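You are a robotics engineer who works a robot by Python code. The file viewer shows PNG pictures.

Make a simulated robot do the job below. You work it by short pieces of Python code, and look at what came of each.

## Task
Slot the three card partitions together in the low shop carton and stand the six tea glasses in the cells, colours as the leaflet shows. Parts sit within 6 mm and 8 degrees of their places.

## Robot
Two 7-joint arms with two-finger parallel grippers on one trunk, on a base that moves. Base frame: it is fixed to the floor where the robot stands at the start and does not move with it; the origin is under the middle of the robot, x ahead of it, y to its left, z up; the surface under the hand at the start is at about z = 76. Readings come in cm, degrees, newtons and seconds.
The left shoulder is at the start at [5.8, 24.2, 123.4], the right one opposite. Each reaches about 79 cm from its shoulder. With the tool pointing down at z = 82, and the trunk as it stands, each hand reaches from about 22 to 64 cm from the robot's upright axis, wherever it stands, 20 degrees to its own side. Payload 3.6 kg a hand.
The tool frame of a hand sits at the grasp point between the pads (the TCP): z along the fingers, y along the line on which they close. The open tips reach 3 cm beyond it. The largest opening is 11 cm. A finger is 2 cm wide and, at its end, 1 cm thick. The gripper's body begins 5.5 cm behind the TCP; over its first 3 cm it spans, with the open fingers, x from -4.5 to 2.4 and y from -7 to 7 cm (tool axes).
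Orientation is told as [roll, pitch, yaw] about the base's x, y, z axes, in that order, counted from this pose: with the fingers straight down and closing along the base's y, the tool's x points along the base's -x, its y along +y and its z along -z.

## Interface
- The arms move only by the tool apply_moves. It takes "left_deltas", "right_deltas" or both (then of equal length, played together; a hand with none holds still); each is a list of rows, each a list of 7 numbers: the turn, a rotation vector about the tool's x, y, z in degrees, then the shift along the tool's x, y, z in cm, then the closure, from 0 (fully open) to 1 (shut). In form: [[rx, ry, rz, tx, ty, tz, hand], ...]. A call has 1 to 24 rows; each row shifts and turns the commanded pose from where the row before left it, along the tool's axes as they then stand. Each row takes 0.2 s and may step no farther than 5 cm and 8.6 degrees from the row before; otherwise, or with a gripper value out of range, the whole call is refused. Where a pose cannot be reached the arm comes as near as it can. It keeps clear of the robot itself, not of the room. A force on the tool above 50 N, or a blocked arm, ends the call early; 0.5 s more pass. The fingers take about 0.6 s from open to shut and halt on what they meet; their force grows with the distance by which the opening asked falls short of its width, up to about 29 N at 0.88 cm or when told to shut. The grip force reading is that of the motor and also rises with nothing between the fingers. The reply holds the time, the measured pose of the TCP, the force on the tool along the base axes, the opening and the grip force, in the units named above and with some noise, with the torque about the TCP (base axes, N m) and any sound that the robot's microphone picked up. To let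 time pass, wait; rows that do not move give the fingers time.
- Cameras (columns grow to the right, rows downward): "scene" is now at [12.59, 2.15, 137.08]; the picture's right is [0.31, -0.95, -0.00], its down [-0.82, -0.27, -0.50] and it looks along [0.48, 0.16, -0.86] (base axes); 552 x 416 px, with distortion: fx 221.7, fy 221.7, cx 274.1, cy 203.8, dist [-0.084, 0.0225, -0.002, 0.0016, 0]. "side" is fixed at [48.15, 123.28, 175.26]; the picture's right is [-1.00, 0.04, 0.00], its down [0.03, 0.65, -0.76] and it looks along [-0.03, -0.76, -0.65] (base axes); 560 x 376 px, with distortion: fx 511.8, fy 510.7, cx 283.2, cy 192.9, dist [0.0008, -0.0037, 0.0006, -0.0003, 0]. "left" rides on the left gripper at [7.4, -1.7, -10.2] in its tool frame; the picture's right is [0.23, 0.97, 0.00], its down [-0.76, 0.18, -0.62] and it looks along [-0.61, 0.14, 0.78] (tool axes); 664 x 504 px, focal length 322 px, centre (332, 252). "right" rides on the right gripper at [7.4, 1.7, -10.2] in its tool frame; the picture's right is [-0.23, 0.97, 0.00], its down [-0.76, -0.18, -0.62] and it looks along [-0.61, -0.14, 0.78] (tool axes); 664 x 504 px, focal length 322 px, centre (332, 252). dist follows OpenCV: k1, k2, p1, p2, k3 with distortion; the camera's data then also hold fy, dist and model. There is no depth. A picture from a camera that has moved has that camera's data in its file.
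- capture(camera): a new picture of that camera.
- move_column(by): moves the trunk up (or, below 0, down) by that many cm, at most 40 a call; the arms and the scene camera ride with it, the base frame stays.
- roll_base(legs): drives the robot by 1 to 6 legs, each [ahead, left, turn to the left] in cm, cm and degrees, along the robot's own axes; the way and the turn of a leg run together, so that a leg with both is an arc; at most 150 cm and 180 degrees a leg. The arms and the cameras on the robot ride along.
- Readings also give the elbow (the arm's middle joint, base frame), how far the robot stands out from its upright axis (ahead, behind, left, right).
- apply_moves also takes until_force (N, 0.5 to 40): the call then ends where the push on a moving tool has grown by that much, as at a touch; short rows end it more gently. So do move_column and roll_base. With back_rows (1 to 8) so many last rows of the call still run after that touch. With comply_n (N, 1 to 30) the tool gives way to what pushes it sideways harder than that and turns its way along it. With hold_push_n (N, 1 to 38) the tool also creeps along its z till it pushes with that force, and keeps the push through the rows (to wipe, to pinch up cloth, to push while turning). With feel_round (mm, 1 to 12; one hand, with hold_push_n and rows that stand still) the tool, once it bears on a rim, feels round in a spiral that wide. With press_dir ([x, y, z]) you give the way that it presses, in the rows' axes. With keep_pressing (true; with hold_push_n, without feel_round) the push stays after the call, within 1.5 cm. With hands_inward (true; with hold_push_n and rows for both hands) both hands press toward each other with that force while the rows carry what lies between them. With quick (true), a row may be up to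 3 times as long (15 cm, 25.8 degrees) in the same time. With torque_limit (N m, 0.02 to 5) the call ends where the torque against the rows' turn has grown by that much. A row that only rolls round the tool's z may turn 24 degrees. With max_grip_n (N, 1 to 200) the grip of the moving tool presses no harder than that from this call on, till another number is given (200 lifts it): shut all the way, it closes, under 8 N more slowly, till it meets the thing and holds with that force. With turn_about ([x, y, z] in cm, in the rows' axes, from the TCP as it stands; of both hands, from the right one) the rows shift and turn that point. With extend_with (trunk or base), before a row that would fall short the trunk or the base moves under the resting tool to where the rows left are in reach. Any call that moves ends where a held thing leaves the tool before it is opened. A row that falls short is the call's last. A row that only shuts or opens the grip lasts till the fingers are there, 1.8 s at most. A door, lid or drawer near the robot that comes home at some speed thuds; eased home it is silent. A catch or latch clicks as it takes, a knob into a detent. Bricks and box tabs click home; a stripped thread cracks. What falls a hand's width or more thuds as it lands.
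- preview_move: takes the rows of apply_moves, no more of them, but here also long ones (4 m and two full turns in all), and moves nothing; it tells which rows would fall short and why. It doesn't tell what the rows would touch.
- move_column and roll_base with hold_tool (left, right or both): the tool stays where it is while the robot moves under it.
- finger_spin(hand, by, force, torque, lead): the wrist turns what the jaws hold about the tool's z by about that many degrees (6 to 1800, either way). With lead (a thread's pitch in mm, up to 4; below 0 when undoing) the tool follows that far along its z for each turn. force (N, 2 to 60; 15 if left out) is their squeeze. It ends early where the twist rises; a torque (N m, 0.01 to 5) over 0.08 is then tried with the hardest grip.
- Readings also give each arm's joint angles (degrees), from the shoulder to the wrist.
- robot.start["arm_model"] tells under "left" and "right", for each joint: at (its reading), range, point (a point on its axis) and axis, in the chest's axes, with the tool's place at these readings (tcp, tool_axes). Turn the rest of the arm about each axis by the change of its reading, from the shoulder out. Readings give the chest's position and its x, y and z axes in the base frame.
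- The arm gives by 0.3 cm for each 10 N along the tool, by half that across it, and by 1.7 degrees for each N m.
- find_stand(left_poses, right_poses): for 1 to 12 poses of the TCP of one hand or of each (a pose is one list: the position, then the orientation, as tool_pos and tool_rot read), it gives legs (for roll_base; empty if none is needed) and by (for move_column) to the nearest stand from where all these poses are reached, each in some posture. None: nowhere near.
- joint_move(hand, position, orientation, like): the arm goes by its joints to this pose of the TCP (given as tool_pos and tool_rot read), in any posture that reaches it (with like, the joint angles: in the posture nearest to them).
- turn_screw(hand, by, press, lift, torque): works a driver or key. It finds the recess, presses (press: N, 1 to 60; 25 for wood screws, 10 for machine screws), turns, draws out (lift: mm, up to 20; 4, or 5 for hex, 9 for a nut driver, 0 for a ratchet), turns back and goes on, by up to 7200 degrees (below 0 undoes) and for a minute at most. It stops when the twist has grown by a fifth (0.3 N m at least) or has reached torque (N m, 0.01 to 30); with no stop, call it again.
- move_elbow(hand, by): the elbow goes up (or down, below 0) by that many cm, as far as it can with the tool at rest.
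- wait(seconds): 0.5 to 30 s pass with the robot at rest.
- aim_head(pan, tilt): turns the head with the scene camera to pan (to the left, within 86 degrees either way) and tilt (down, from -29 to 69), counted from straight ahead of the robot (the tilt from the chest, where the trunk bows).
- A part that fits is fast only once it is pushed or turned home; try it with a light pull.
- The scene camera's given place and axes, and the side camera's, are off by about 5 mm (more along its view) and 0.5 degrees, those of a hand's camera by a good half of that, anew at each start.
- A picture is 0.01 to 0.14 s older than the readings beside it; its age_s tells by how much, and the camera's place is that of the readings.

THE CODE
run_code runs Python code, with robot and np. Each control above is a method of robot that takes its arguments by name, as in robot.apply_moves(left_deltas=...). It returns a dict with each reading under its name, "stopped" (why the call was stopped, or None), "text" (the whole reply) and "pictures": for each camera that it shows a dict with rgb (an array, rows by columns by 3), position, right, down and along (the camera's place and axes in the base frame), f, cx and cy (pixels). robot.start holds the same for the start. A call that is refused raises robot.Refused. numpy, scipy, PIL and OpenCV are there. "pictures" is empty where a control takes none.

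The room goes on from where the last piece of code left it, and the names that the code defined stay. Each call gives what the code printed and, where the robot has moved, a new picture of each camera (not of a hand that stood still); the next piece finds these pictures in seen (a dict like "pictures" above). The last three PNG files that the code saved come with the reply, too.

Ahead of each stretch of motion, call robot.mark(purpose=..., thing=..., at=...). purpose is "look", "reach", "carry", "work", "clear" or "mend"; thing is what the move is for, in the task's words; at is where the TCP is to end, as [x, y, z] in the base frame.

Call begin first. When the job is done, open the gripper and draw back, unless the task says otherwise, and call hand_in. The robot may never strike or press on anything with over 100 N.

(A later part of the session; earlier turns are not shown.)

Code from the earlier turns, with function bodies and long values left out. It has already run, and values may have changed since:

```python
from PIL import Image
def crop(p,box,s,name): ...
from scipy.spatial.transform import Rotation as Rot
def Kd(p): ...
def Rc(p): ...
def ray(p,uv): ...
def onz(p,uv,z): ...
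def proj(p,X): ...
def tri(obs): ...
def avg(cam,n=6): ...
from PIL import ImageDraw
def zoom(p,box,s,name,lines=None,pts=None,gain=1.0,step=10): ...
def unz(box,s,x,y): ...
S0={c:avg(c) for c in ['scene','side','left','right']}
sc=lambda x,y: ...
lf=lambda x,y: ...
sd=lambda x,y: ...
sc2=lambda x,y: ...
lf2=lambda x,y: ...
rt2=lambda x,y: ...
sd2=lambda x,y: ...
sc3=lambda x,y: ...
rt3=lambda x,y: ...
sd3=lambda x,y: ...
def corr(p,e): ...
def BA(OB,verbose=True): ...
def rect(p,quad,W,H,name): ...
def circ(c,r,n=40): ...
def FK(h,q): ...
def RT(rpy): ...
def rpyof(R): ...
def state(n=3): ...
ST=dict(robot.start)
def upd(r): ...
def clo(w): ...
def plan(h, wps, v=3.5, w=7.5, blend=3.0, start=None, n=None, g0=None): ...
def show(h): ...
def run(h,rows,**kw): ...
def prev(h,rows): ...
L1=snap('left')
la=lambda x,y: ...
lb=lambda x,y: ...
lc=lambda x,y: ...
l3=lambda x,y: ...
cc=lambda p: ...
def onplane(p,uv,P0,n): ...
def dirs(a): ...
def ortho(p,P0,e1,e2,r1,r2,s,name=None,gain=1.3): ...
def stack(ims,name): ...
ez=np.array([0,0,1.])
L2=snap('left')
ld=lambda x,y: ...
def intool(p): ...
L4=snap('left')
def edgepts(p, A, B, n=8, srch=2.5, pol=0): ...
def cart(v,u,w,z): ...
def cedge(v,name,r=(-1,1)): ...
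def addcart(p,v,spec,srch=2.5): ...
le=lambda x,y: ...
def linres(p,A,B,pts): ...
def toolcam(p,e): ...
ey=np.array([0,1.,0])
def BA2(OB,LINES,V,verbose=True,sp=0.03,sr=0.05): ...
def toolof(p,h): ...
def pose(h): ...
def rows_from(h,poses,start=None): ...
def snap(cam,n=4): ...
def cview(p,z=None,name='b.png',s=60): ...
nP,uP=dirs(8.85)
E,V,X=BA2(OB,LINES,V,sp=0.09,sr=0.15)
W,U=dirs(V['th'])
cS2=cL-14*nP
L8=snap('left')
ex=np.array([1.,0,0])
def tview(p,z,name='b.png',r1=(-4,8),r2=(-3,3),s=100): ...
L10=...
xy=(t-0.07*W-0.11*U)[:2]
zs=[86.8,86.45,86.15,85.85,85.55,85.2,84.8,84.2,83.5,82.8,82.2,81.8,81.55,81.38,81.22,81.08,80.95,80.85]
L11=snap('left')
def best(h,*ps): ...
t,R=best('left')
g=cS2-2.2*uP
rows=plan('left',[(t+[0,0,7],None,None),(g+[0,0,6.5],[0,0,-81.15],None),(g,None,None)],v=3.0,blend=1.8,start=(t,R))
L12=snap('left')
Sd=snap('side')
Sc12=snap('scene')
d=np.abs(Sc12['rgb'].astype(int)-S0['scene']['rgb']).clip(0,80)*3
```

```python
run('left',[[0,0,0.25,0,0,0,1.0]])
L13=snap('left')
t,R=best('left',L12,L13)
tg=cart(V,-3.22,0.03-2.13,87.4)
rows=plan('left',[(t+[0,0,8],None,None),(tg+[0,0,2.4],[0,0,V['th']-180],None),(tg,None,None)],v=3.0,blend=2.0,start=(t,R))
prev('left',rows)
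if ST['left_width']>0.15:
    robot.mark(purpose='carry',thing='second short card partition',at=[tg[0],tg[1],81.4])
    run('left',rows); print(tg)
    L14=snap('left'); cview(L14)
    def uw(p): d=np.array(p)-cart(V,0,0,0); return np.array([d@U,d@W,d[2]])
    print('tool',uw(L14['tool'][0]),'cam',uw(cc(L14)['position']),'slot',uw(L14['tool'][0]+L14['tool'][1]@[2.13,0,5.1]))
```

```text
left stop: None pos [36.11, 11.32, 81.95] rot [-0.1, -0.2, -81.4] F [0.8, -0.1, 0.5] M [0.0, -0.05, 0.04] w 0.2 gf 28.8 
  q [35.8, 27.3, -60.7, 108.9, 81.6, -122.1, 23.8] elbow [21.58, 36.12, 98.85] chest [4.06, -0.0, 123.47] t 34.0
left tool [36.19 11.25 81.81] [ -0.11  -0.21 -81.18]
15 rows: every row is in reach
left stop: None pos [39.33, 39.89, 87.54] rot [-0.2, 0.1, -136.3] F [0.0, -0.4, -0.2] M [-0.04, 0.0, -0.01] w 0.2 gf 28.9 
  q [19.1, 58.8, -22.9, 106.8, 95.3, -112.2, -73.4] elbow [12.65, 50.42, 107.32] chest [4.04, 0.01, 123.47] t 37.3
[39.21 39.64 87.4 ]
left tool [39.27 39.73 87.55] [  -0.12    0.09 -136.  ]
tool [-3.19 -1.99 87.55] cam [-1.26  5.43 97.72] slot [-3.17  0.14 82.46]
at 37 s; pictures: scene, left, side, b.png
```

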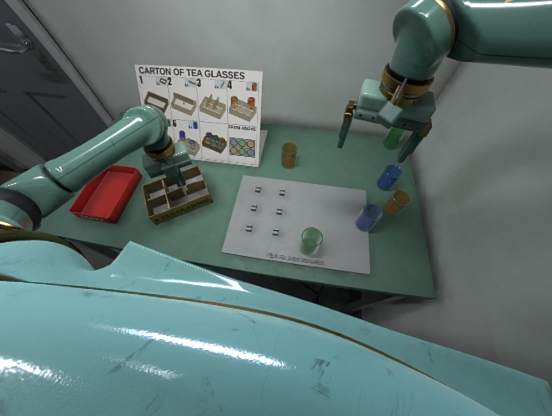

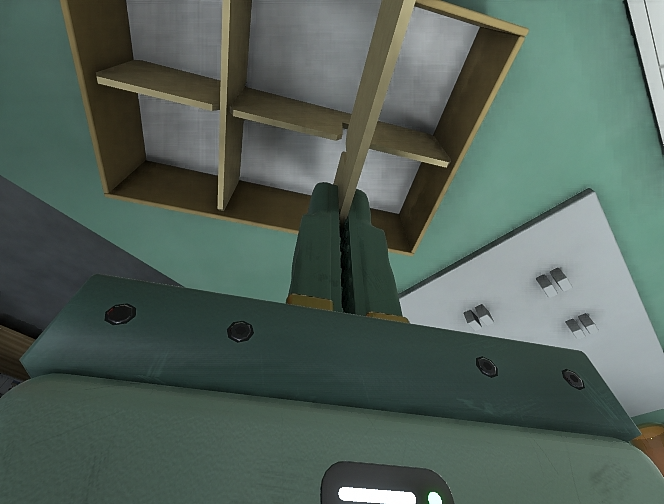

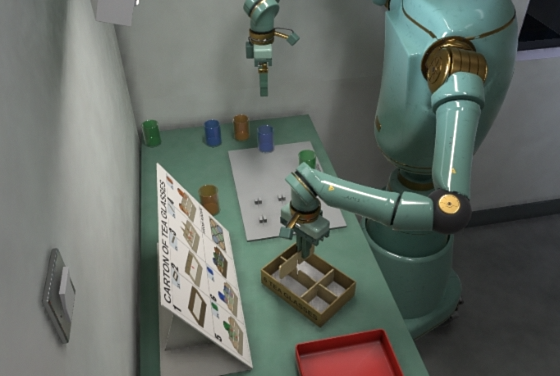

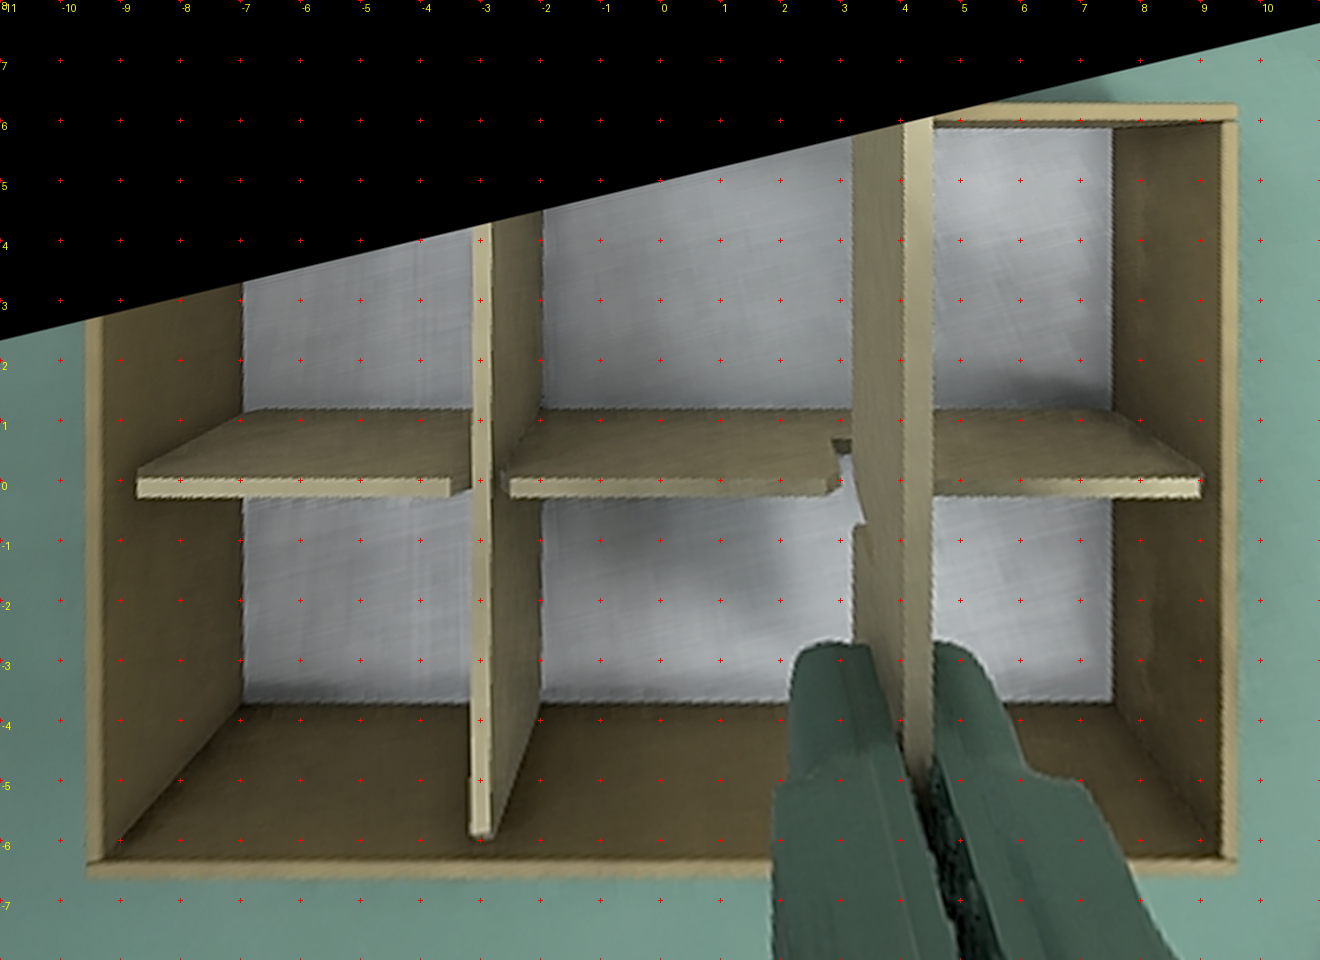

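```python
t,R=L14['tool']; xy=(t-0.35*W-0.11*U)[:2]
zs=[87.2,86.8,86.45,86.15,85.85,85.55,85.2,84.8,84.2,83.5,82.8,82.2,81.85,81.6,81.42,81.27,81.13,81.0,80.9]
rows=rows_from('left',[([*xy,z],R,1.0) for z in zs],start=(t,R))
robot.mark(purpose='work',thing='second short card partition',at=[*xy,81.4])
r=run('left',rows,until_force=4.5)
L15=snap('left'); cview(L15); Sd=snap('side'); zoom(Sd,(250,212,366,336),8,'c.png',gain=1.2)
```

```text
left stop: stopped in row 16 (left hand): the force on the tool changed by as much as was asked; the commanded pose now lies on the row's line, as far along as the tool got pos [39.24, 39.49, 81.55] rot [-0.1, 0.0, -136.7] F [-0.4, 0.1, 0.9] M [-0.02, 0.08, -0.01] w 0.2 gf 28.9 
  q [15.5, 52.1, -23.3, 99.9, 84.6, -105.4, -81.3] elbow [12.1, 48.24, 103.89] chest [4.03, -0.0, 123.45] t 41.3
left tool [39.02 39.36 81.5 ] [  -0.14   -0.01 -136.57]
at 41 s; pictures: scene, left, side, b.png, c.png
```

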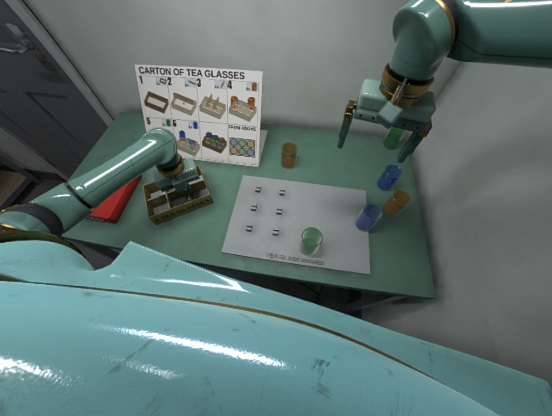

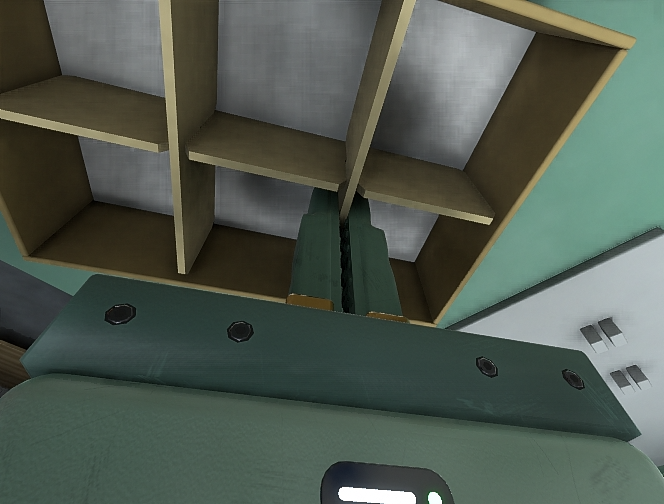

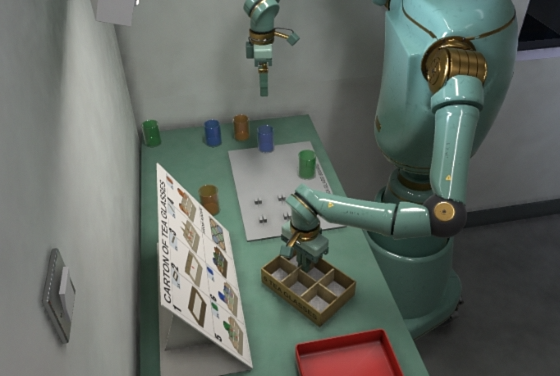

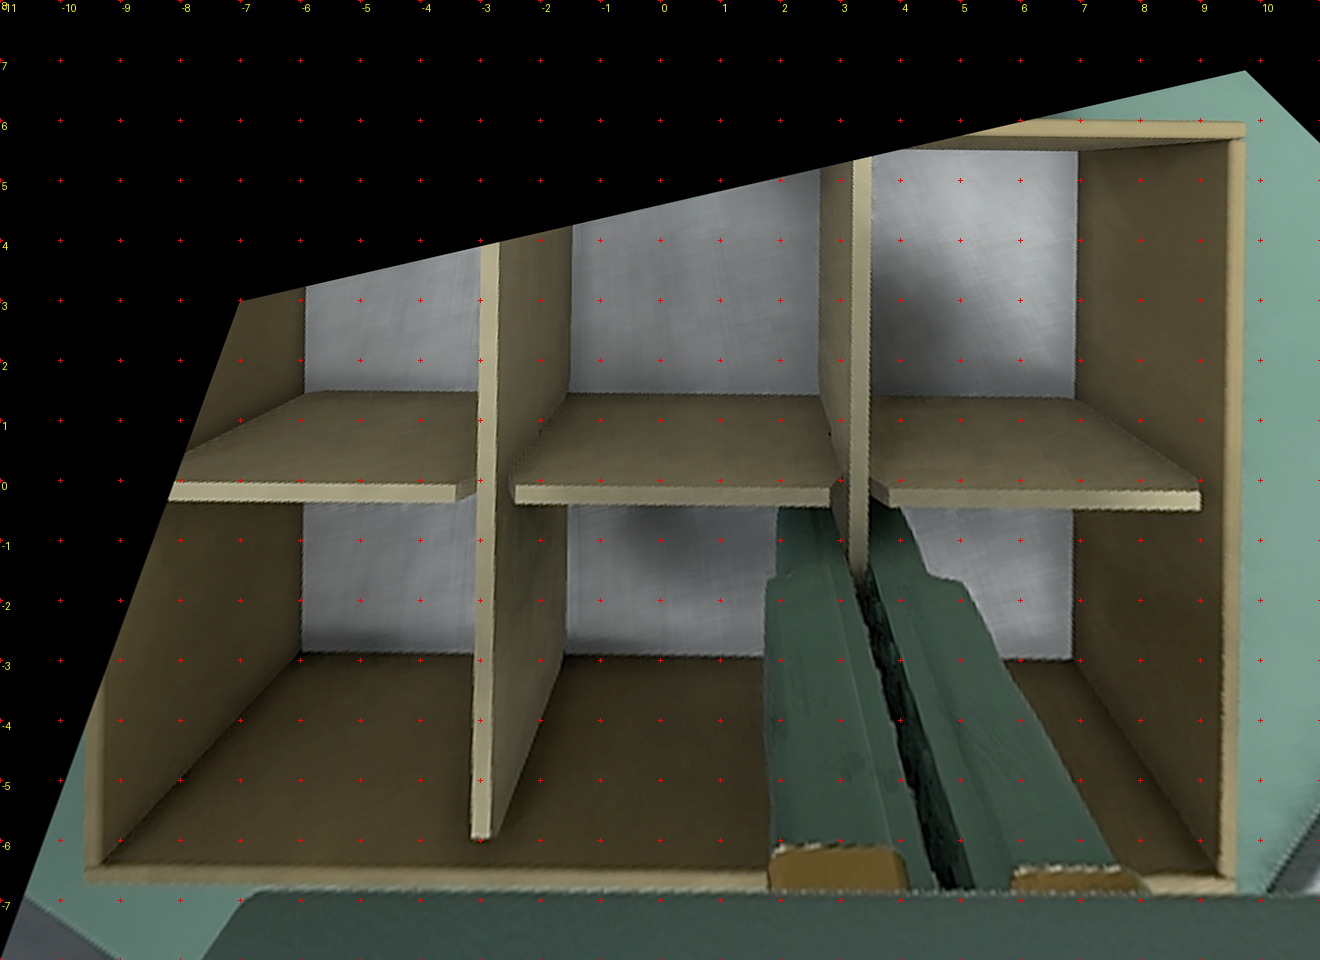

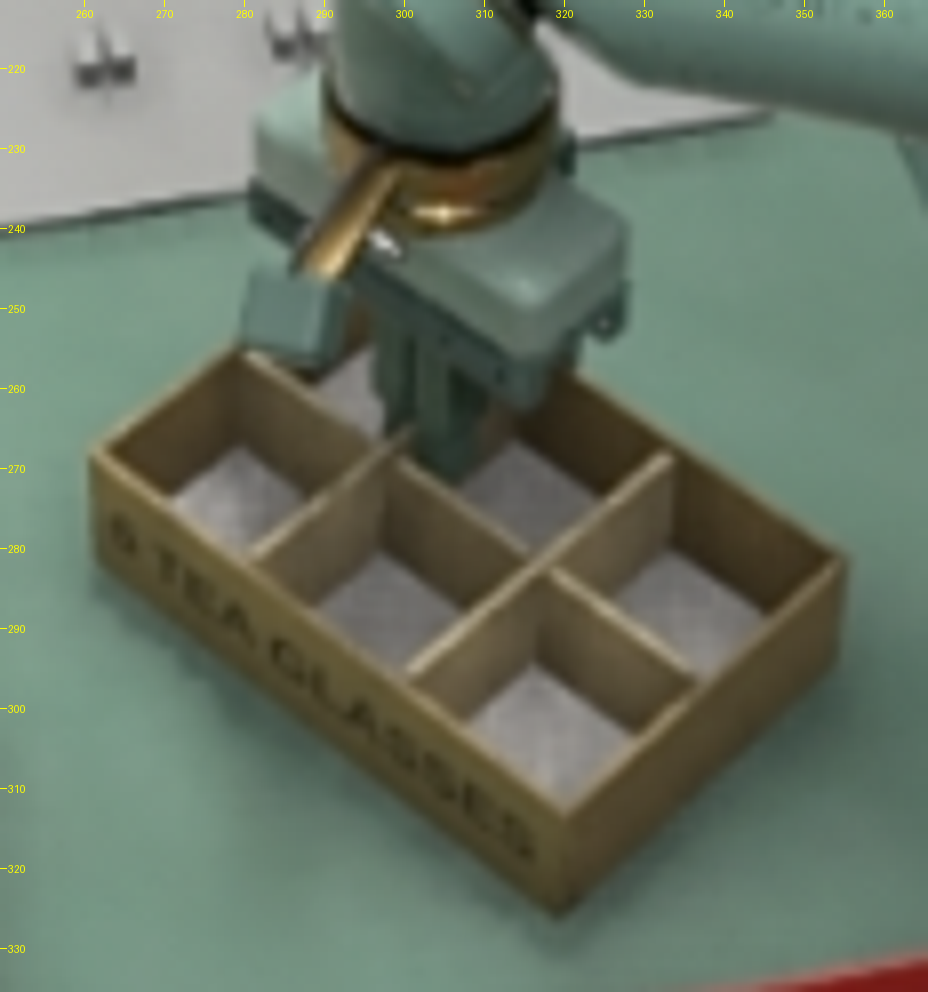

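```python
def fitcirc(P):
    A=np.c_[2*P[:,0],2*P[:,1],np.ones(len(P))]; s=np.linalg.lstsq(A,(P[:,:2]**2).sum(1),rcond=None)[0]; r=np.sqrt(s[2]+s[0]**2+s[1]**2)
    return s[:2],r,np.std(np.linalg.norm(P[:,:2]-s[:2],axis=1))
rim=[(178,1120),(205,1172),(290,1198),(400,1175),(480,1113),(511,1040),(480,985),(400,964),(310,980),(230,1028),(190,1077)]
bot=[(68,890),(85,835),(130,790),(185,762),(250,754)]
for z in (83.3,83.5,83.7): print(z,fitcirc(np.array([onz(cc(L1),lc(*q)[1],z) for q in rim])))
print(fitcirc(np.array([onz(cc(L1),lc(*q)[1],76.0) for q in bot])))
for k in ['amberL','amberR','blueF','blueN','greenN','greenFb']: print(k,X[k])
def gl(c,zt,r=2.6,h=7.5): return [circ((c[0],c[1],zt),r),circ((c[0],c[1],zt-h),r)]
zoom(cc(L1),(430,170,580,310),7,'a.png',lines=gl(X['amberL'],83.5),gain=1.3)
zoom(cc(S0['right']),(180,55,330,320),4,'b.png',gain=1.4,lines=gl(X['amberR'],83.5)+gl(X['blueF'],83.5)+gl(X['blueN'],84.2)+gl(X['greenFb'],83.5))
Sc15=snap('scene')
gN,e=tri([(cc(Sc12),unz((230,110),6,492,761)),(cc(Sd),(307,155))]); print(gN,e)
zoom(cc(Sd),(135,105,345,230),6,'c.png',gain=1.2,lines=gl(X['amberR'],83.5)+gl(X['blueF'],83.5)+gl(X['blueN'],84.2)+gl(X['greenFb'],83.5)+gl(X['amberL'],83.5)+gl(gN,84.3))
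```

```text
83.3 (array([64.06, 13.46]), np.float64(2.768737837302567), np.float64(0.025592633145149663))
83.5 (array([63.85, 13.57]), np.float64(2.73599448139254), np.float64(0.025289972241521234))
83.7 (array([63.64, 13.68]), np.float64(2.7032511254832072), np.float64(0.02498731133789603))
(array([64.14, 13.44]), np.float64(2.817365612779442), np.float64(0.010307439787653706))
amberL [63.84 13.64 83.43]
amberR [ 55.29 -23.36  83.49]
blueF [ 64.83 -20.64  83.44]
blueN [ 47.29 -15.34  83.95]
greenN [31.95  5.56 84.22]
greenFb [ 85.41 -22.03  76.02]
[35.07 -0.72 84.17] [np.float64(0.027526122269520104), np.float64(0.027526122269524556)]
at 41 s; pictures: a.png, b.png, c.png
```

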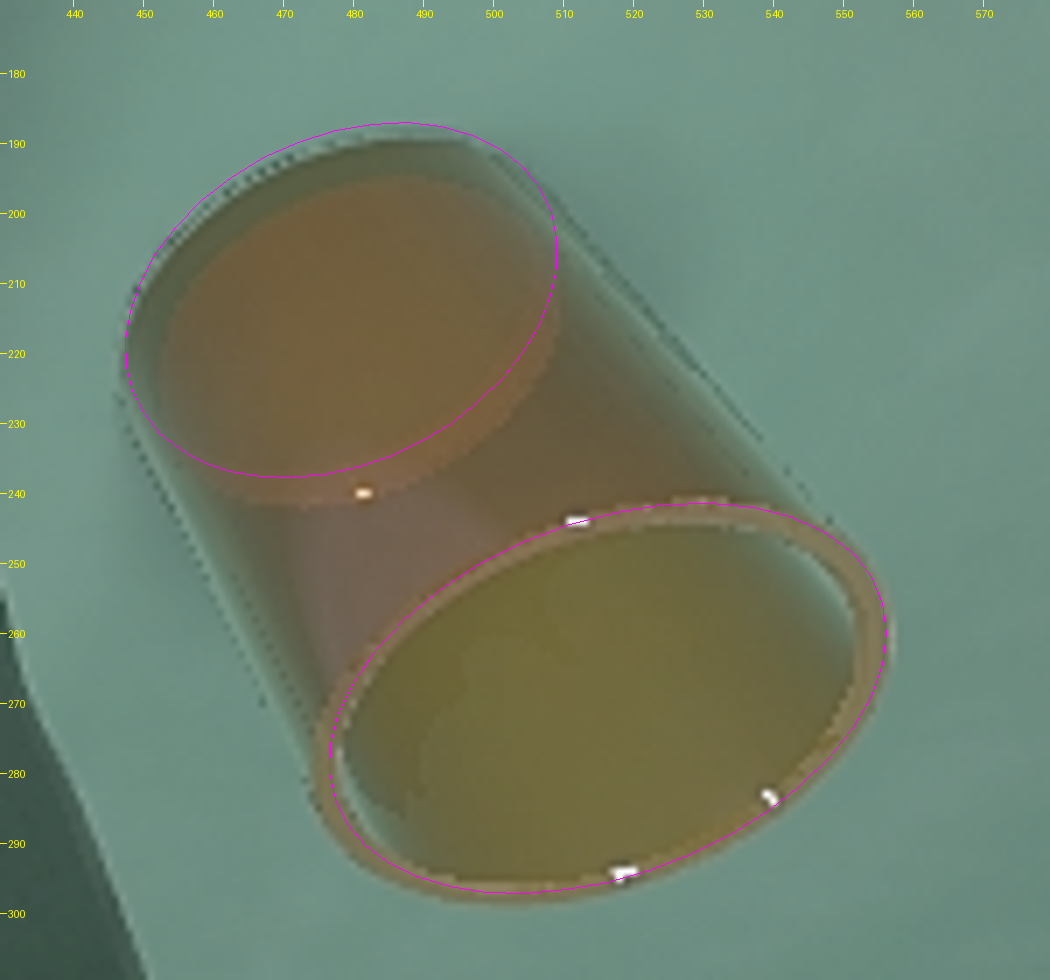

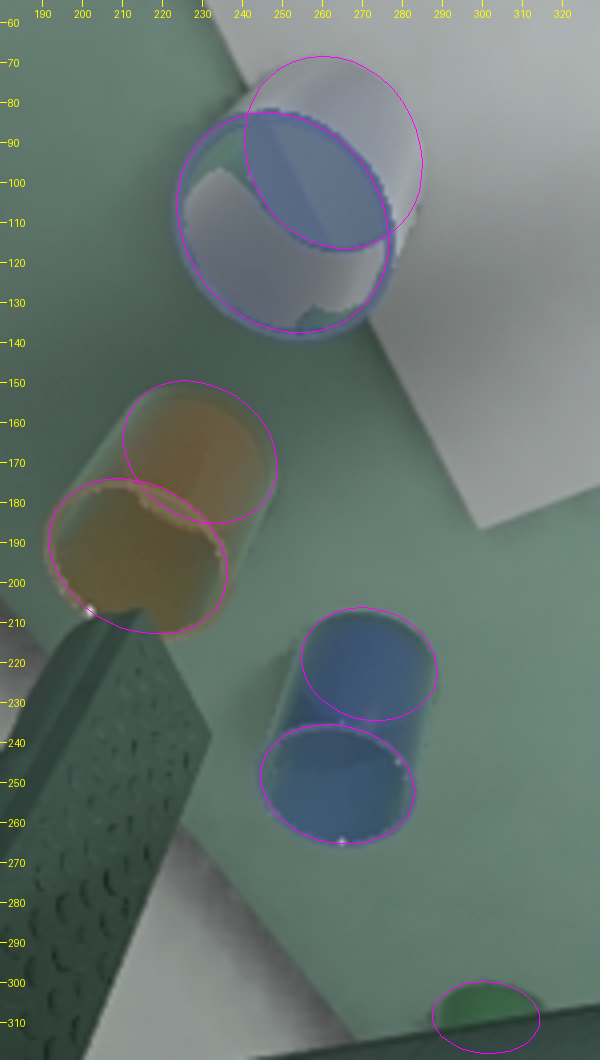

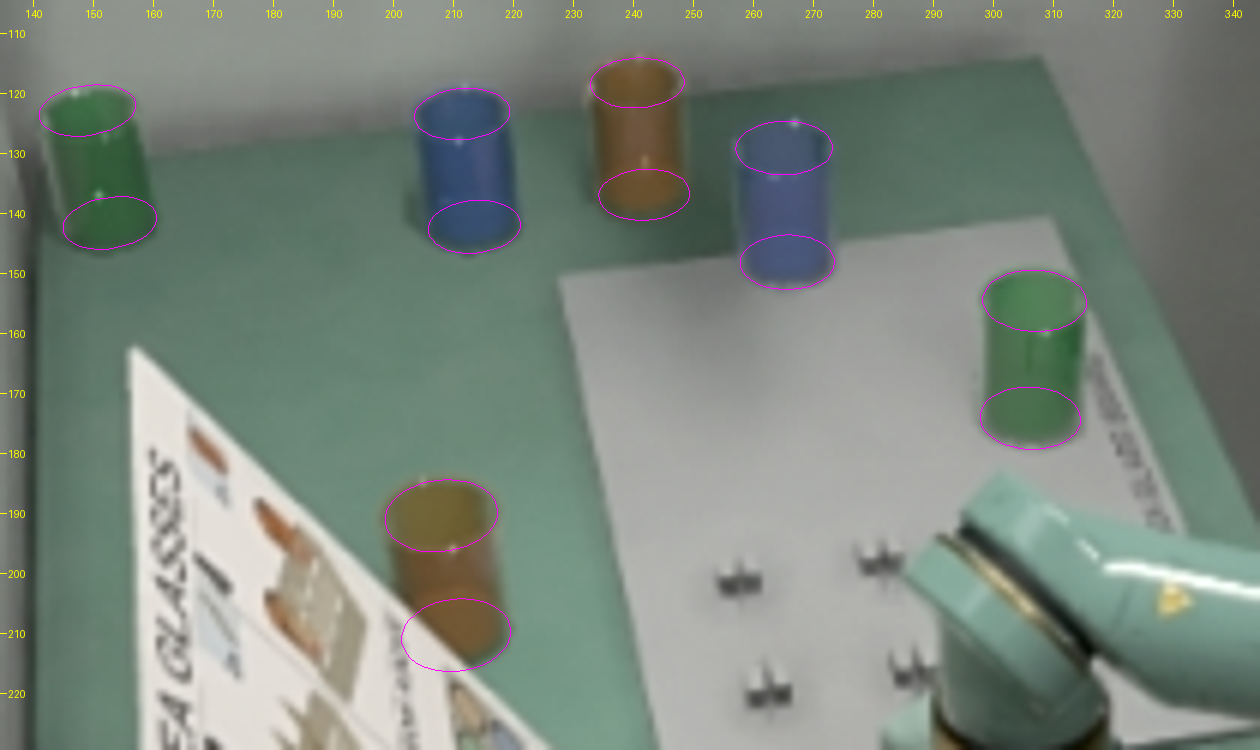

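```python
nT,mT=dirs(8.4)
for uv in [(113,24),(125,75),(136,125)]:
    P_=onplane(cc(S0['side']),uv,-48*mT,mT); print('corner',P_,P_@nT)
for uv in [(350,295),(350,313)]: print('skirt',onz(cc(S0['scene']),uv,0)@mT)
G=dict(amberL=[63.87,13.58,83.5],amberR=[55.3,-23.36,83.5],greenF=[85.35,-22.05,83.5],blueF=[64.83,-20.64,83.5],blueN=[47.29,-15.34,84.2],greenN=[35.05,-0.72,84.2])
G={k:np.array(v) for k,v in G.items()}
CELL=dict(amberL=(6.17,-3.08),amberR=(-6.33,3.08),greenF=(-0.1,3.08),greenN=(-0.1,-3.08),blueF=(6.17,3.08),blueN=(-6.33,-3.08))
def Rz(a): return Rot.from_euler('z',a,degrees=True).as_matrix()
def tcp_for(rimc,R,depth=2.0,s=0.0):
    fw=-R[:,0].copy(); fw[2]=0; fw/=np.linalg.norm(fw)
    return np.array(rimc)-depth*ez+s*fw-R[:,2]*2.9
def seq(tilt,yaws):
    out=[]
    for k in ['amberL','amberR','greenF','blueF','blueN']:
        pt=-tilt if k=='greenF' else 0
        R=RT([0,pt,yaws[k]]); p=tcp_for(G[k],R); out+=[(k+'^',p+9*ez,R),(k,p,R),(k+'^',p+9*ez,R)]
        R=RT([0,pt,-1.7]); p=tcp_for(cart(V,*CELL[k],83.75),R); out+=[('c^',p+9*ez,R),('cell',p,R),('c^',p+9*ez,R)]
    return out
def toCur(S,p,R):
    b=ST['robot x, y, heading']; M=Rz(b[2]-S[2]); return M@(p-[S[0],S[1],0])+[b[0],b[1],0],M@R
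def jac(h,q):
    p,R,_=FK(h,q); J=np.zeros((6,7))
    for i in range(7):
        d=np.array(q,float); d[i]+=0.01; p2,R2,_=FK(h,d); J[:3,i]=(p2-p)/0.01; J[3:,i]=np.degrees(Rot.from_matrix(R2@R.T).as_rotvec())/0.01
    return p,R,J
def simarm(h,q,p1,R1):
    Rch=np.array(ST['chest axes']).T; pch=np.array(ST['chest position']); q=np.array(q,float)
    p0,R0_,_=FK(h,q); p1=Rch.T@(p1-pch); R1=Rch.T@R1; rv=Rot.from_matrix(R1@R0_.T).as_rotvec(); n=int(np.linalg.norm(p1-p0)/2)+3
    for t in list(np.linspace(0,1,n+1)[1:])+[1]:
        p,R,J=jac(h,q); e=np.r_[p0+(p1-p0)*t-p,np.degrees(Rot.from_matrix(Rot.from_rotvec(rv*t).as_matrix()@R0_@R.T).as_rotvec())]
        q+=J.T@np.linalg.solve(J@J.T+1e-4*np.eye(6),e)
    return q,(Rch@FK(h,q)[2].T).T+pch
q=robot.start['left_joint angles']
for L in (L1,L2,L4,L8,L10,L12,L14):
    q,pts=simarm('left',q,*L['tool']); print(q.round(0),pts[3])
YW=dict(amberL=-1.7,amberR=-50,greenF=-22,blueF=-45,blueN=-50)
for (n_,m_,hd,tilt) in [(9,12,45,30),(9,15,38,35)]:
    b=n_*nT+m_*mT; S=[b[0],b[1],hd]; print('stand',S)
    sq=seq(tilt,YW); q=ST['right_joint angles']
    for k,p,R in sq:
        q,pts=simarm('right',q,*toCur(S,p,R)); el=Rz(hd)@pts[3]+b
        if '^' not in k: print(k,q.round(0),'elbow n,m,z',(el@nT).round(0),(el@mT).round(0),el[2].round(0))
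    ps=[(*toCur(S,p,R),0.) for k,p,R in sq if '^' not in k]
    for part in (ps[:6],ps[6:]):
        try: print(robot.preview_move(right_deltas=rows_from('right',part))['text'])
        except Exception as e: print(e)
```

```text
corner [ 93.64 -34.69 112.01] 87.56730814014543
corner [ 93.42 -34.72  94.48] 87.3495041455132
corner [ 93.44 -34.72  74.72] 87.3656051229351
skirt -40.87399829378209
skirt -41.04215528819964
[  57.   27.  -58.   90.   98. -123.   13.] [ 29.24  36.14 106.06]
[  50.   22.  -58.   78.   82. -110.   -2.] [ 27.59  33.65 102.68]
[ 28.  72. -40. 105.  97. -93.   8.] [ 12.18  53.28 113.5 ]
[  44.   25.  -61.   94.   83. -115.   13.] [ 25.13  34.85 100.91]
[ 22.  80. -42. 110.  95. -83. -84.] [ 10.04  54.58 116.95]
[  38.   28.  -63.  109.   82. -120.   25.] [22.21 36.58 99.53]
[ 31.  67. -42. 107.  96. -99. -74.] [ 13.68  52.24 111.69]
stand [np.float64(7.150454653917954), np.float64(13.186015252617564), 45]
amberL [  91.   67. -121.  101. -118.   64. -113.] elbow n,m,z 56.0 -18.0 120.0
cell [  82.   -1. -110.   80. -125.   82.  -71.] elbow n,m,z 50.0 17.0 115.0
amberR [ 103.  133. -129.  106. -125.   69. -125.] elbow n,m,z 27.0 -35.0 119.0
cell [  85.   18. -111.   85. -121.   77.  -83.] elbow n,m,z 56.0 8.0 116.0
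greenF [ 101.   80. -158.   59.  -91.   19. -122.] elbow n,m,z 52.0 -24.0 121.0
cell [  84.   -7. -119.   76. -148.  100.  -69.] elbow n,m,z 48.0 19.0 115.0
blueF [ 114.  118. -134.   91. -120.   73. -132.] elbow n,m,z 36.0 -34.0 117.0
cell [  84.   -5. -112.   63. -114.   78.  -84.] elbow n,m,z 49.0 18.0 116.0
blueN [ 103.  141. -135.  129. -144.   74. -107.] elbow n,m,z 23.0 -34.0 119.0
cell [  90.   18. -119.  100. -122.   71.  -67.] elbow n,m,z 57.0 8.0 118.0
right hand would fall short: row 6 (row 6: joint 3, 5 at its end (1 is at the shoulder); short by 50.9 cm and 13.0 degrees; another posture of the arm reaches the last pose; with extend_with the robot looks for a place from which the rows are in reach)
every row is in reach
stand [np.float64(6.71220556823072), np.float64(16.15383225150653), 38]
amberL [  89.   60. -119.   96. -116.   66. -119.] elbow n,m,z 54.0 -17.0 120.0
cell [  81.   -4. -110.   81. -126.   82.  -74.] elbow n,m,z 49.0 16.0 114.0
amberR [ 107.  124. -131.  101. -123.   71. -128.] elbow n,m,z 27.0 -34.0 118.0
cell [  85.   13. -111.   84. -121.   77.  -87.] elbow n,m,z 55.0 8.0 116.0
greenF [  87.   73. -141.   54. -105.   19. -113.] elbow n,m,z 50.0 -23.0 119.0
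cell [  81.  -12. -120.   76. -158.  106.  -73.] elbow n,m,z 46.0 19.0 114.0
blueF [ 107.  103. -137.   85. -106.   63. -131.] elbow n,m,z 38.0 -32.0 120.0
cell [  81.   -8. -109.   64. -119.   81.  -87.] elbow n,m,z 48.0 18.0 115.0
blueN [ 102.  130. -135.  126. -139.   72. -106.] elbow n,m,z 23.0 -34.0 119.0
cell [  85.   17. -114.   99. -127.   77.  -74.] elbow n,m,z 55.0 6.0 116.0
right hand would fall short: row 6 (row 6: joint 3, 5 at its end (1 is at the shoulder); short by 60.7 cm and 15.0 degrees; another posture of the arm reaches the last pose; with extend_with the robot looks for a place from which the rows are in reach)
every row is in reach
at 41 s; pictures: scene, side
```

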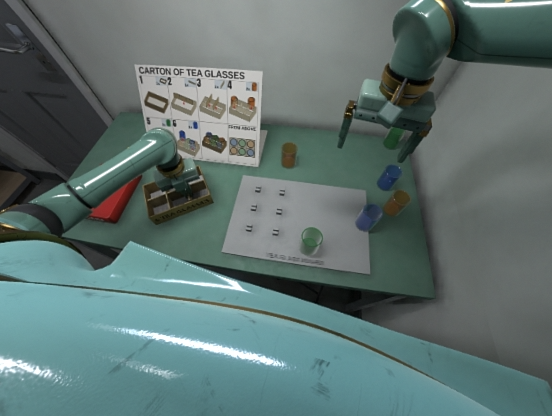

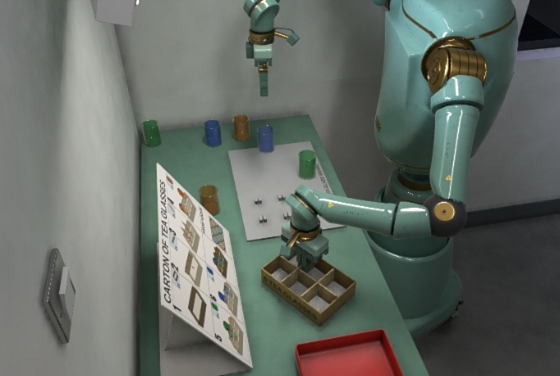

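```python
last=None
for x in np.arange(54,72,0.5):
    r=robot.find_stand(right_poses=[[float(x),-24.2,84.5,0,0,0]]); s=(str(r['legs']),r['by'])
    if s!=last: print(x,s); last=s
def trial(n_,m_,hd,tilt,ypick,yplace,dz=0):
    b=n_*nT+m_*mT; S=[b[0],b[1],hd]; sq=[s for s in seq(tilt,dict(YW,greenF=ypick))][:15]
    R=RT([0,-tilt,yplace]); p=tcp_for(cart(V,*CELL['greenF'],83.75),R); sq+=[('c^',p+9*ez,R),('cell',p,R)]
    q=ST['right_joint angles']; qs=[]
    for k,p,R in sq:
        q,pts=simarm('right',q,*toCur(S,p+dz*ez,R)); qs.append(q.round(0))
    ps=[(*toCur(S,p+dz*ez,R),0.) for k,p,R in [sq[i] for i in (0,3,6,9,12,13,14,15,16)]]
    try: tx=robot.preview_move(right_deltas=rows_from('right',ps))['text'][:130]
    except Exception as e: tx=str(e)
    print((n_,m_,hd,tilt,ypick,yplace,dz),qs[13],qs[16],tx)
for a in [(9,12,45,20,-22,-1.7),(9,12,45,20,-22,88.3),(10,12,45,20,-22,-1.7),(9,12,45,25,-22,88.3),(9,12,45,30,-22,88.3),(9,12,45,25,0,-1.7),(9,12,45,30,0,-1.7),(9,12,45,15,-15,-1.7,10),(7,12,45,20,-15,-1.7,10),(7,12,45,20,0,-1.7,10)]: trial(*a)
```

```text
54.0 ('[]', -10.0)
57.0 ('[[7.5, 0.0, 0.0]]', 0.0)
58.0 ('[]', -20.0)
62.0 ('[[7.5, 0.0, 0.0]]', -10.0)
64.5 ('[]', -30.0)
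66.0 ('[[0.0, 0.0, 15.0]]', -20.0)
67.5 ('[[7.5, 0.0, 0.0], [0.0, 0.0, 15.0]]', -10.0)
70.5 ('[[0.0, 0.0, 30.0]]', -20.0)
71.5 ('[[7.5, 0.0, 0.0], [0.0, 0.0, 30.0]]', -10.0)
(9, 12, 45, 20, -22, -1.7, 0) [  84.   77. -140.   45.  -59.   35. -164.] [  85.   -2. -117.   78. -138.   91.  -70.] row 9 goes too far
(9, 12, 45, 20, -22, 88.3, 0) [  84.   77. -140.   45.  -59.   35. -164.] [  90.   15. -122.   95. -133.   51. -139.] row 9 goes too far
(10, 12, 45, 20, -22, -1.7, 0) [  91.   79. -146.   50.  -63.   33. -160.] [  85.   -3. -117.   79. -139.   91.  -69.] row 9 goes too far
(9, 12, 45, 25, -22, 88.3, 0) [  93.   79. -149.   53.  -71.   26. -147.] [  91.   16. -125.   98. -142.   46. -128.] right hand would fall short: row 3, 4 (row 3: joint 4 at its end (1 is at the shoulder); short by 43.1 cm and 29.0 degrees; anothe
(9, 12, 45, 30, -22, 88.3, 0) [ 101.   80. -158.   59.  -91.   19. -122.] [  91.   17. -128.  101. -153.   44. -117.] right hand would fall short: row 3, 4 (row 3: joint 4 at its end (1 is at the shoulder); short by 43.1 cm and 29.0 degrees; anothe
(9, 12, 45, 25, 0, -1.7, 0) [  90.   80. -151.   49.  -28.   24. -206.] [  84.   -4. -117.   77. -145.   96.  -70.] row 9 goes too far
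(9, 12, 45, 30, 0, -1.7, 0) [ 163.  100. -193.   55.  -90.   29. -177.] [  96.  -69. -221.   76.   19.   35. -104.] row 9 goes too far
(9, 12, 45, 15, -15, -1.7, 10) [ 123.   90. -144.   52.  -97.   65. -175.] [  98.    3. -112.   88. -127.   94.  -74.] right hand would fall short: row 3, 4, 5, 6, 7, 8, 9 (row 3: joint 4 at its end (1 is at the shoulder); short by 47.0 cm and 31.0 
(7, 12, 45, 20, -15, -1.7, 10) [ 122.   88. -146.   52.  -94.   57. -171.] [  98.    3. -113.   87. -132.   97.  -75.] right hand would fall short: row 3, 4, 5, 8, 9 (row 3: joint 4 at its end (1 is at the shoulder); short by 45.0 cm and 30.0 degree
(7, 12, 45, 20, 0, -1.7, 10) [ 124.   89. -149.   49.  -83.   55. -193.] [  98.    3. -113.   87. -131.   97.  -75.] row 9 goes too far
at 41 s; pictures: scene, side
```

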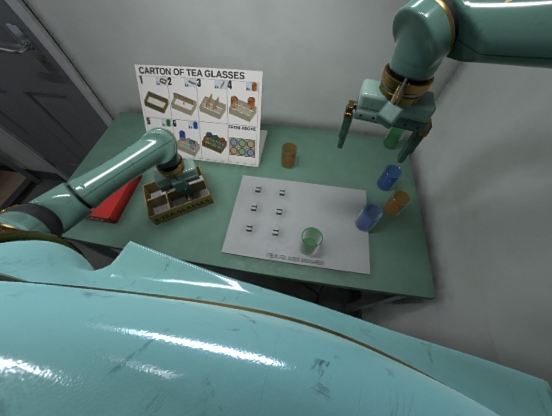

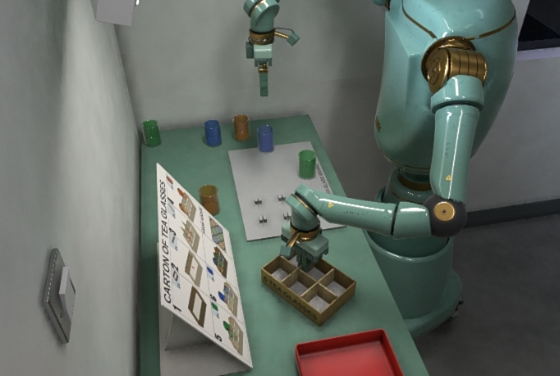

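```python
def trial(n_,m_,hd,tilt,ypick,yplace,dz=0):
    b=n_*nT+m_*mT; S=[b[0],b[1],hd]
    R=RT([0,0,-1.7]); sq=[(tcp_for(cart(V,*CELL['amberR'],83.75),R)+5*ez,R)]
    R=RT([0,-tilt,ypick]); p=tcp_for(G['greenF'],R); bk=-dirs(ypick)[0]
    sq+=[(p+5*ez+3*bk,R),(p,R),(p+9*ez+8*bk,R)]
    R=RT([0,-tilt,yplace]); p=tcp_for(cart(V,*CELL['greenF'],83.75),R); sq+=[(p+9*ez,R),(p,R)]
    q=ST['right_joint angles']; qs=[]
    for p,R in sq:
        q,pts=simarm('right',q,*toCur(S,p+dz*ez,R)); qs.append(q.round(0))
    ps=[(*toCur(S,p+dz*ez,R),0.) for p,R in sq]
    try: tx=robot.preview_move(right_deltas=rows_from('right',ps))['text'][:130]
    except Exception as e: tx=str(e)
    print((n_,m_,hd,tilt,ypick,yplace,dz),qs[2],qs[-1],tx)
for a in [(9,12,45,10,-35,-1.7),(9,12,45,15,-35,-1.7),(9,12,45,20,-35,-1.7),(9,12,45,20,-22,-1.7),(9,12,45,25,-35,-1.7),(9,12,45,20,-45,-1.7),(8,12,45,20,-35,-1.7),(7,12,45,20,-35,-1.7),(7,12,45,25,-35,-1.7),(9,13,40,20,-35,-1.7),(9,13,40,25,-35,-1.7),(9,11,50,20,-35,-1.7),(9,11,50,15,-35,-1.7)]: trial(*a)
```

```text
(9, 12, 45, 10, -35, -1.7, 0) [  61.   64. -121.   11.  -50.   65. -179.] [  38.  -28. -194.  -56.  -61.  112. -144.] right hand would fall short: row 3 (row 3: joint 7 at its end (1 is at the shoulder); short by 0.7 cm and 0.0 degrees; another pos
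(9, 12, 45, 15, -35, -1.7, 0) [  72.   72. -127.   32.  -59.   50. -161.] [  83.    1. -112.   78. -138.   90.  -74.] every row is in reach
(9, 12, 45, 20, -35, -1.7, 0) [  80.   76. -133.   44.  -72.   40. -145.] [  82.   -1. -113.   78. -144.   95.  -73.] every row is in reach
(9, 12, 45, 20, -22, -1.7, 0) [  83.   77. -138.   45.  -60.   35. -164.] [  82.   -1. -113.   78. -144.   95.  -73.] every row is in reach
(9, 12, 45, 25, -35, -1.7, 0) [  86.   78. -138.   52.  -87.   35. -127.] [  81.   -3. -113.   77. -150.  100.  -73.] every row is in reach
(9, 12, 45, 20, -45, -1.7, 0) [  77.   74. -129.   41.  -77.   46. -135.] [  83.   -1. -113.   78. -143.   94.  -73.] every row is in reach
(8, 12, 45, 20, -35, -1.7, 0) [  75.   73. -129.   38.  -68.   43. -150.] [  83.   -0. -113.   77. -143.   94.  -74.] every row is in reach
(7, 12, 45, 20, -35, -1.7, 0) [  70.   70. -124.   29.  -64.   46. -156.] [  83.    1. -113.   76. -142.   93.  -75.] every row is in reach
(7, 12, 45, 25, -35, -1.7, 0) [  77.   73. -130.   41.  -77.   37. -138.] [  82.   -2. -114.   76. -148.   98.  -75.] every row is in reach
(9, 13, 40, 20, -35, -1.7, 0) [  75.   69. -122.   36.  -76.   46. -149.] [  82.   -6. -114.   75. -143.   93.  -76.] every row is in reach
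(9, 13, 40, 25, -35, -1.7, 0) [  80.   71. -128.   46.  -88.   39. -132.] [  81.   -8. -115.   74. -148.   98.  -75.] every row is in reach
(9, 11, 50, 20, -35, -1.7, 0) [  91.   81. -150.   49.  -64.   35. -144.] [  83.    4. -113.   81. -143.   95.  -70.] every row is in reach
(9, 11, 50, 15, -35, -1.7, 0) [  80.   78. -143.   39.  -48.   44. -161.] [  84.    6. -113.   81. -137.   89.  -70.] every row is in reach
at 41 s; pictures: scene, side
```

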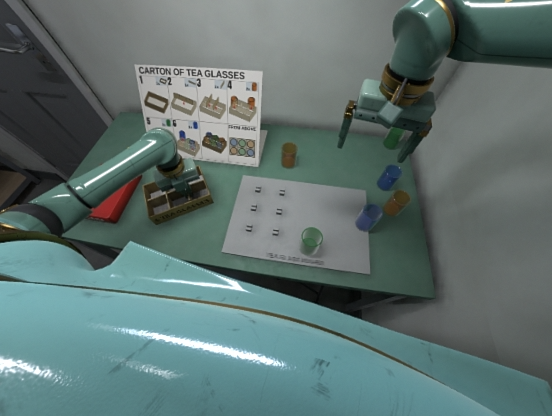

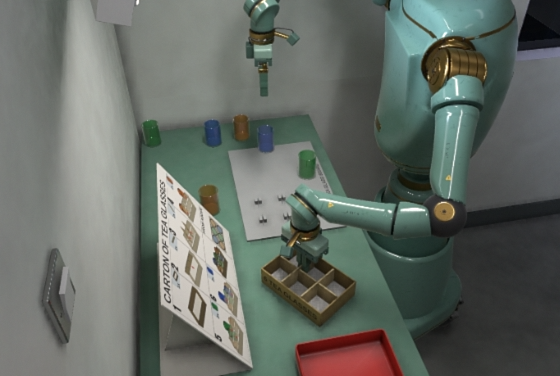

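```python
t,R=best('left',L15)
robot.mark(purpose='clear',thing='second short card partition',at=list(t+[0,0,7]))
run('left',[[0,0,0,0,0,0,clo(1.3)],[0,0,0,0,0,0,clo(2.2)]])
t,R=best('left')
g=G['greenN']+[0,0,0.9]
rows=plan('left',[(t+[0,0,7.5],None,None),(g+[0,0,3.9],[0,0,-91.7],clo(8.0))],v=3.2,blend=1.8,start=(t,R))
r=prev('left',rows)
if 'every row' in r['text']:
    robot.mark(purpose='reach',thing='near green tea glass',at=list(g))
    run('left',rows)
    L16=snap('left')
    def gview(p,c,name='b.png',r=2.72,half=5,s=80):
        im=ortho(cc(p),c,ex,ey,(-half,half),(-half,half),s); d=ImageDraw.Draw(im); m=half*s
        d.ellipse([m-r*s,m-r*s,m+r*s,m+r*s],outline=(255,0,255)); im.save(name)
    gview(L16,G['greenN']); Sd=snap('side'); zoom(Sd,(250,212,366,336),8,'c.png',gain=1.2)
```

```text
left stop: None pos [39.21, 39.49, 81.54] rot [-0.2, -0.1, -136.7] F [-0.4, -0.4, -0.2] M [0.03, -0.01, 0.01] w 2.21 gf 0.0 
  q [15.5, 52.1, -23.3, 99.9, 84.7, -105.5, -81.3] elbow [12.1, 48.24, 103.89] chest [4.04, 0.01, 123.45] t 41.9
17 rows: every row is in reach
left stop: None pos [35.0, -0.93, 89.05] rot [0.2, 0.1, -91.5] F [0.4, 0.2, 0.0] M [0.02, -0.03, -0.02] w 7.85 gf 0.0 
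  q [49.9, 9.0, -70.6, 104.6, 97.7, -137.0, 40.4] elbow [27.87, 26.34, 101.26] chest [3.79, 0.03, 123.56] t 45.7
left tool [35.08 -1.14 89.12] [  0.33  -0.01 -91.35]
at 46 s; pictures: scene, left, side, b.png, c.png
```

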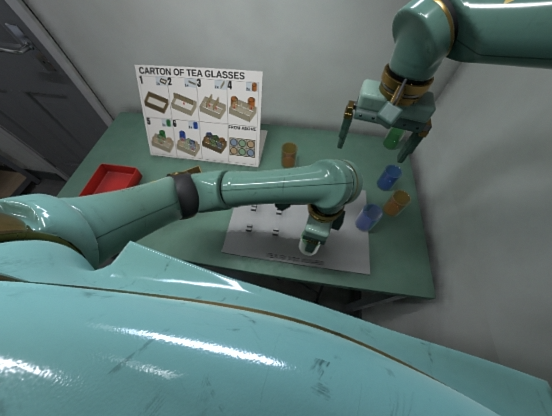

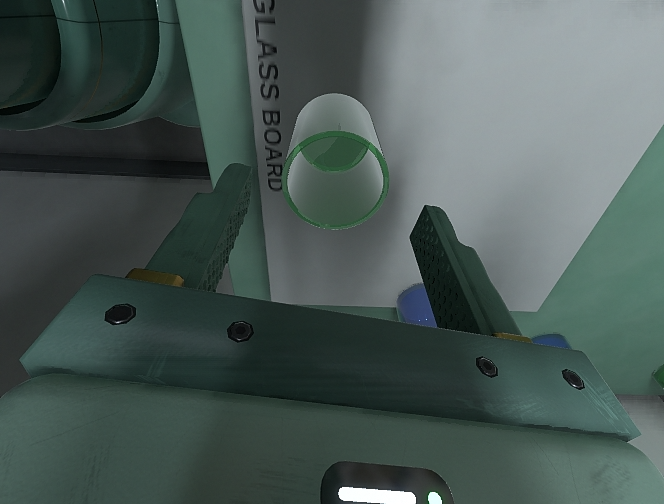

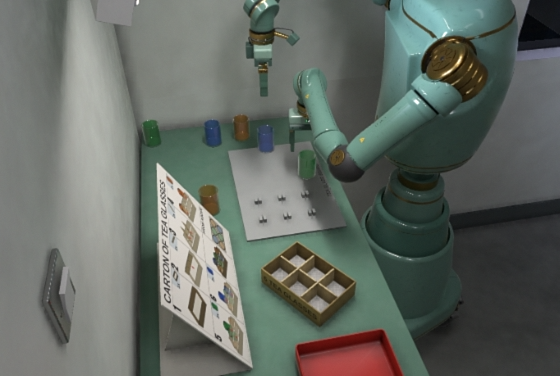

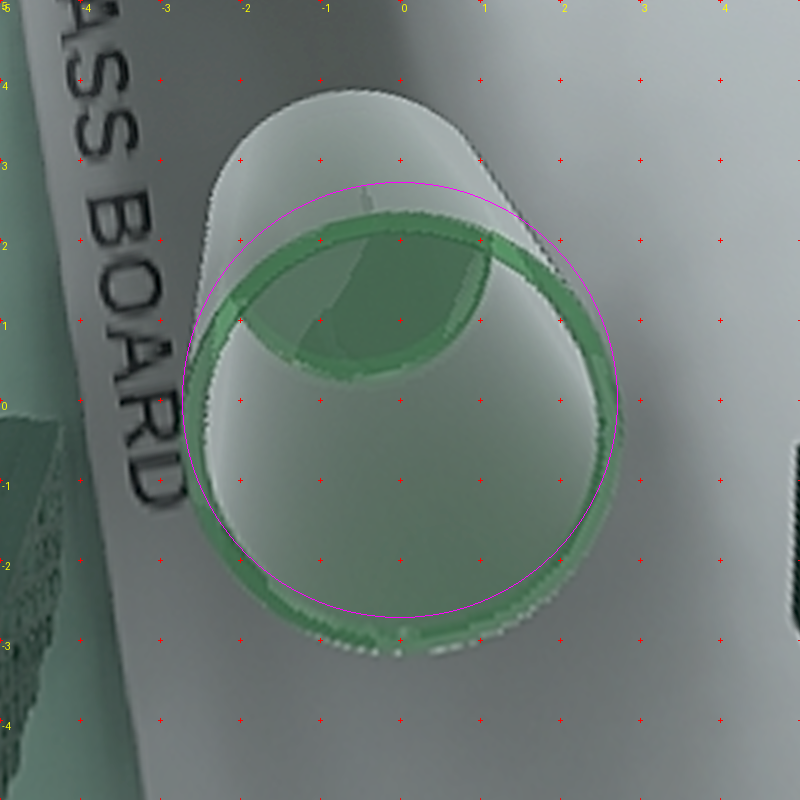

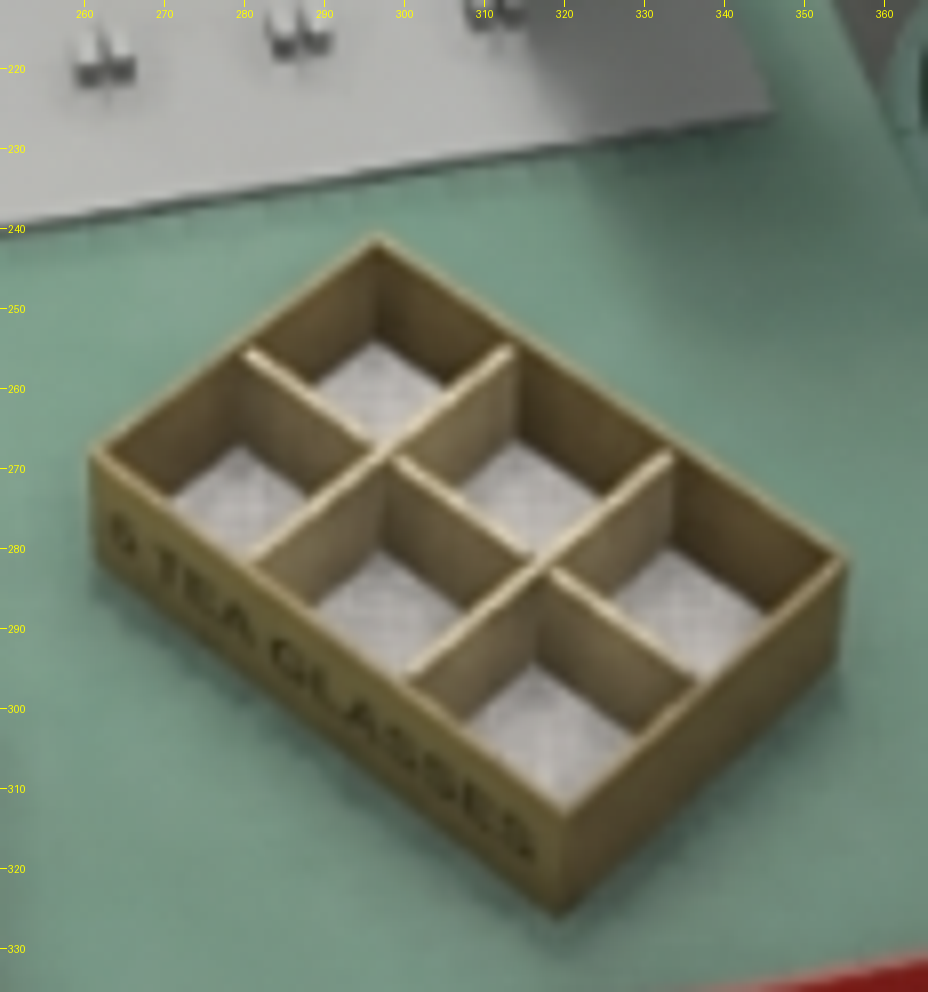

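```python
for uv in [(5,153),(200,162)]: print('skirting m',onz(cc(L16),uv,0)@mT)
t,R=L16['tool']
robot.mark(purpose='reach',thing='near green tea glass',at=[35.07,-1.0,85.1])
rows=plan('left',[([35.07,-1.10,85.1],[0.05,0,-91.5],clo(7.0))],v=1.6,start=(t,R))+[[0,0,0,0,0,0,1.0]]
run('left',rows,max_grip_n=14)
L17=snap('left')
def hview(p,c,name='a.png',r=2.74,half=5,s=80,Rg=None):
    # held glass seen in tool axes: right = tool y, up = tool x
    Rg=np.eye(3) if Rg is None else Rg
    im=ortho(intool(p),np.array(c,float),Rg@ey,Rg@ex,(-half,half),(-half,half),s); d=ImageDraw.Draw(im); m=half*s
    d.ellipse([m-r*s,m-r*s,m+r*s,m+r*s],outline=(255,0,255)); im.save(name)
hview(L17,[0,0,0.9])
```

```text
skirting m -44.170429036716634
skirting m -43.5504573499028
left stop: None pos [35.08, -0.81, 84.96] rot [-0.2, 0.0, -91.6] F [-0.3, 0.3, 1.4] M [0.01, 0.0, -0.06] w 5.45 gf 10.3 
  q [43.8, 8.6, -68.8, 100.2, 87.2, -131.6, 30.9] elbow [25.92, 25.88, 99.36] chest [3.87, 0.07, 123.45] t 47.8
left tool [35.19 -1.03 84.99] [ -0.08  -0.07 -91.54]
at 48 s; pictures: scene, left, side, a.png
```

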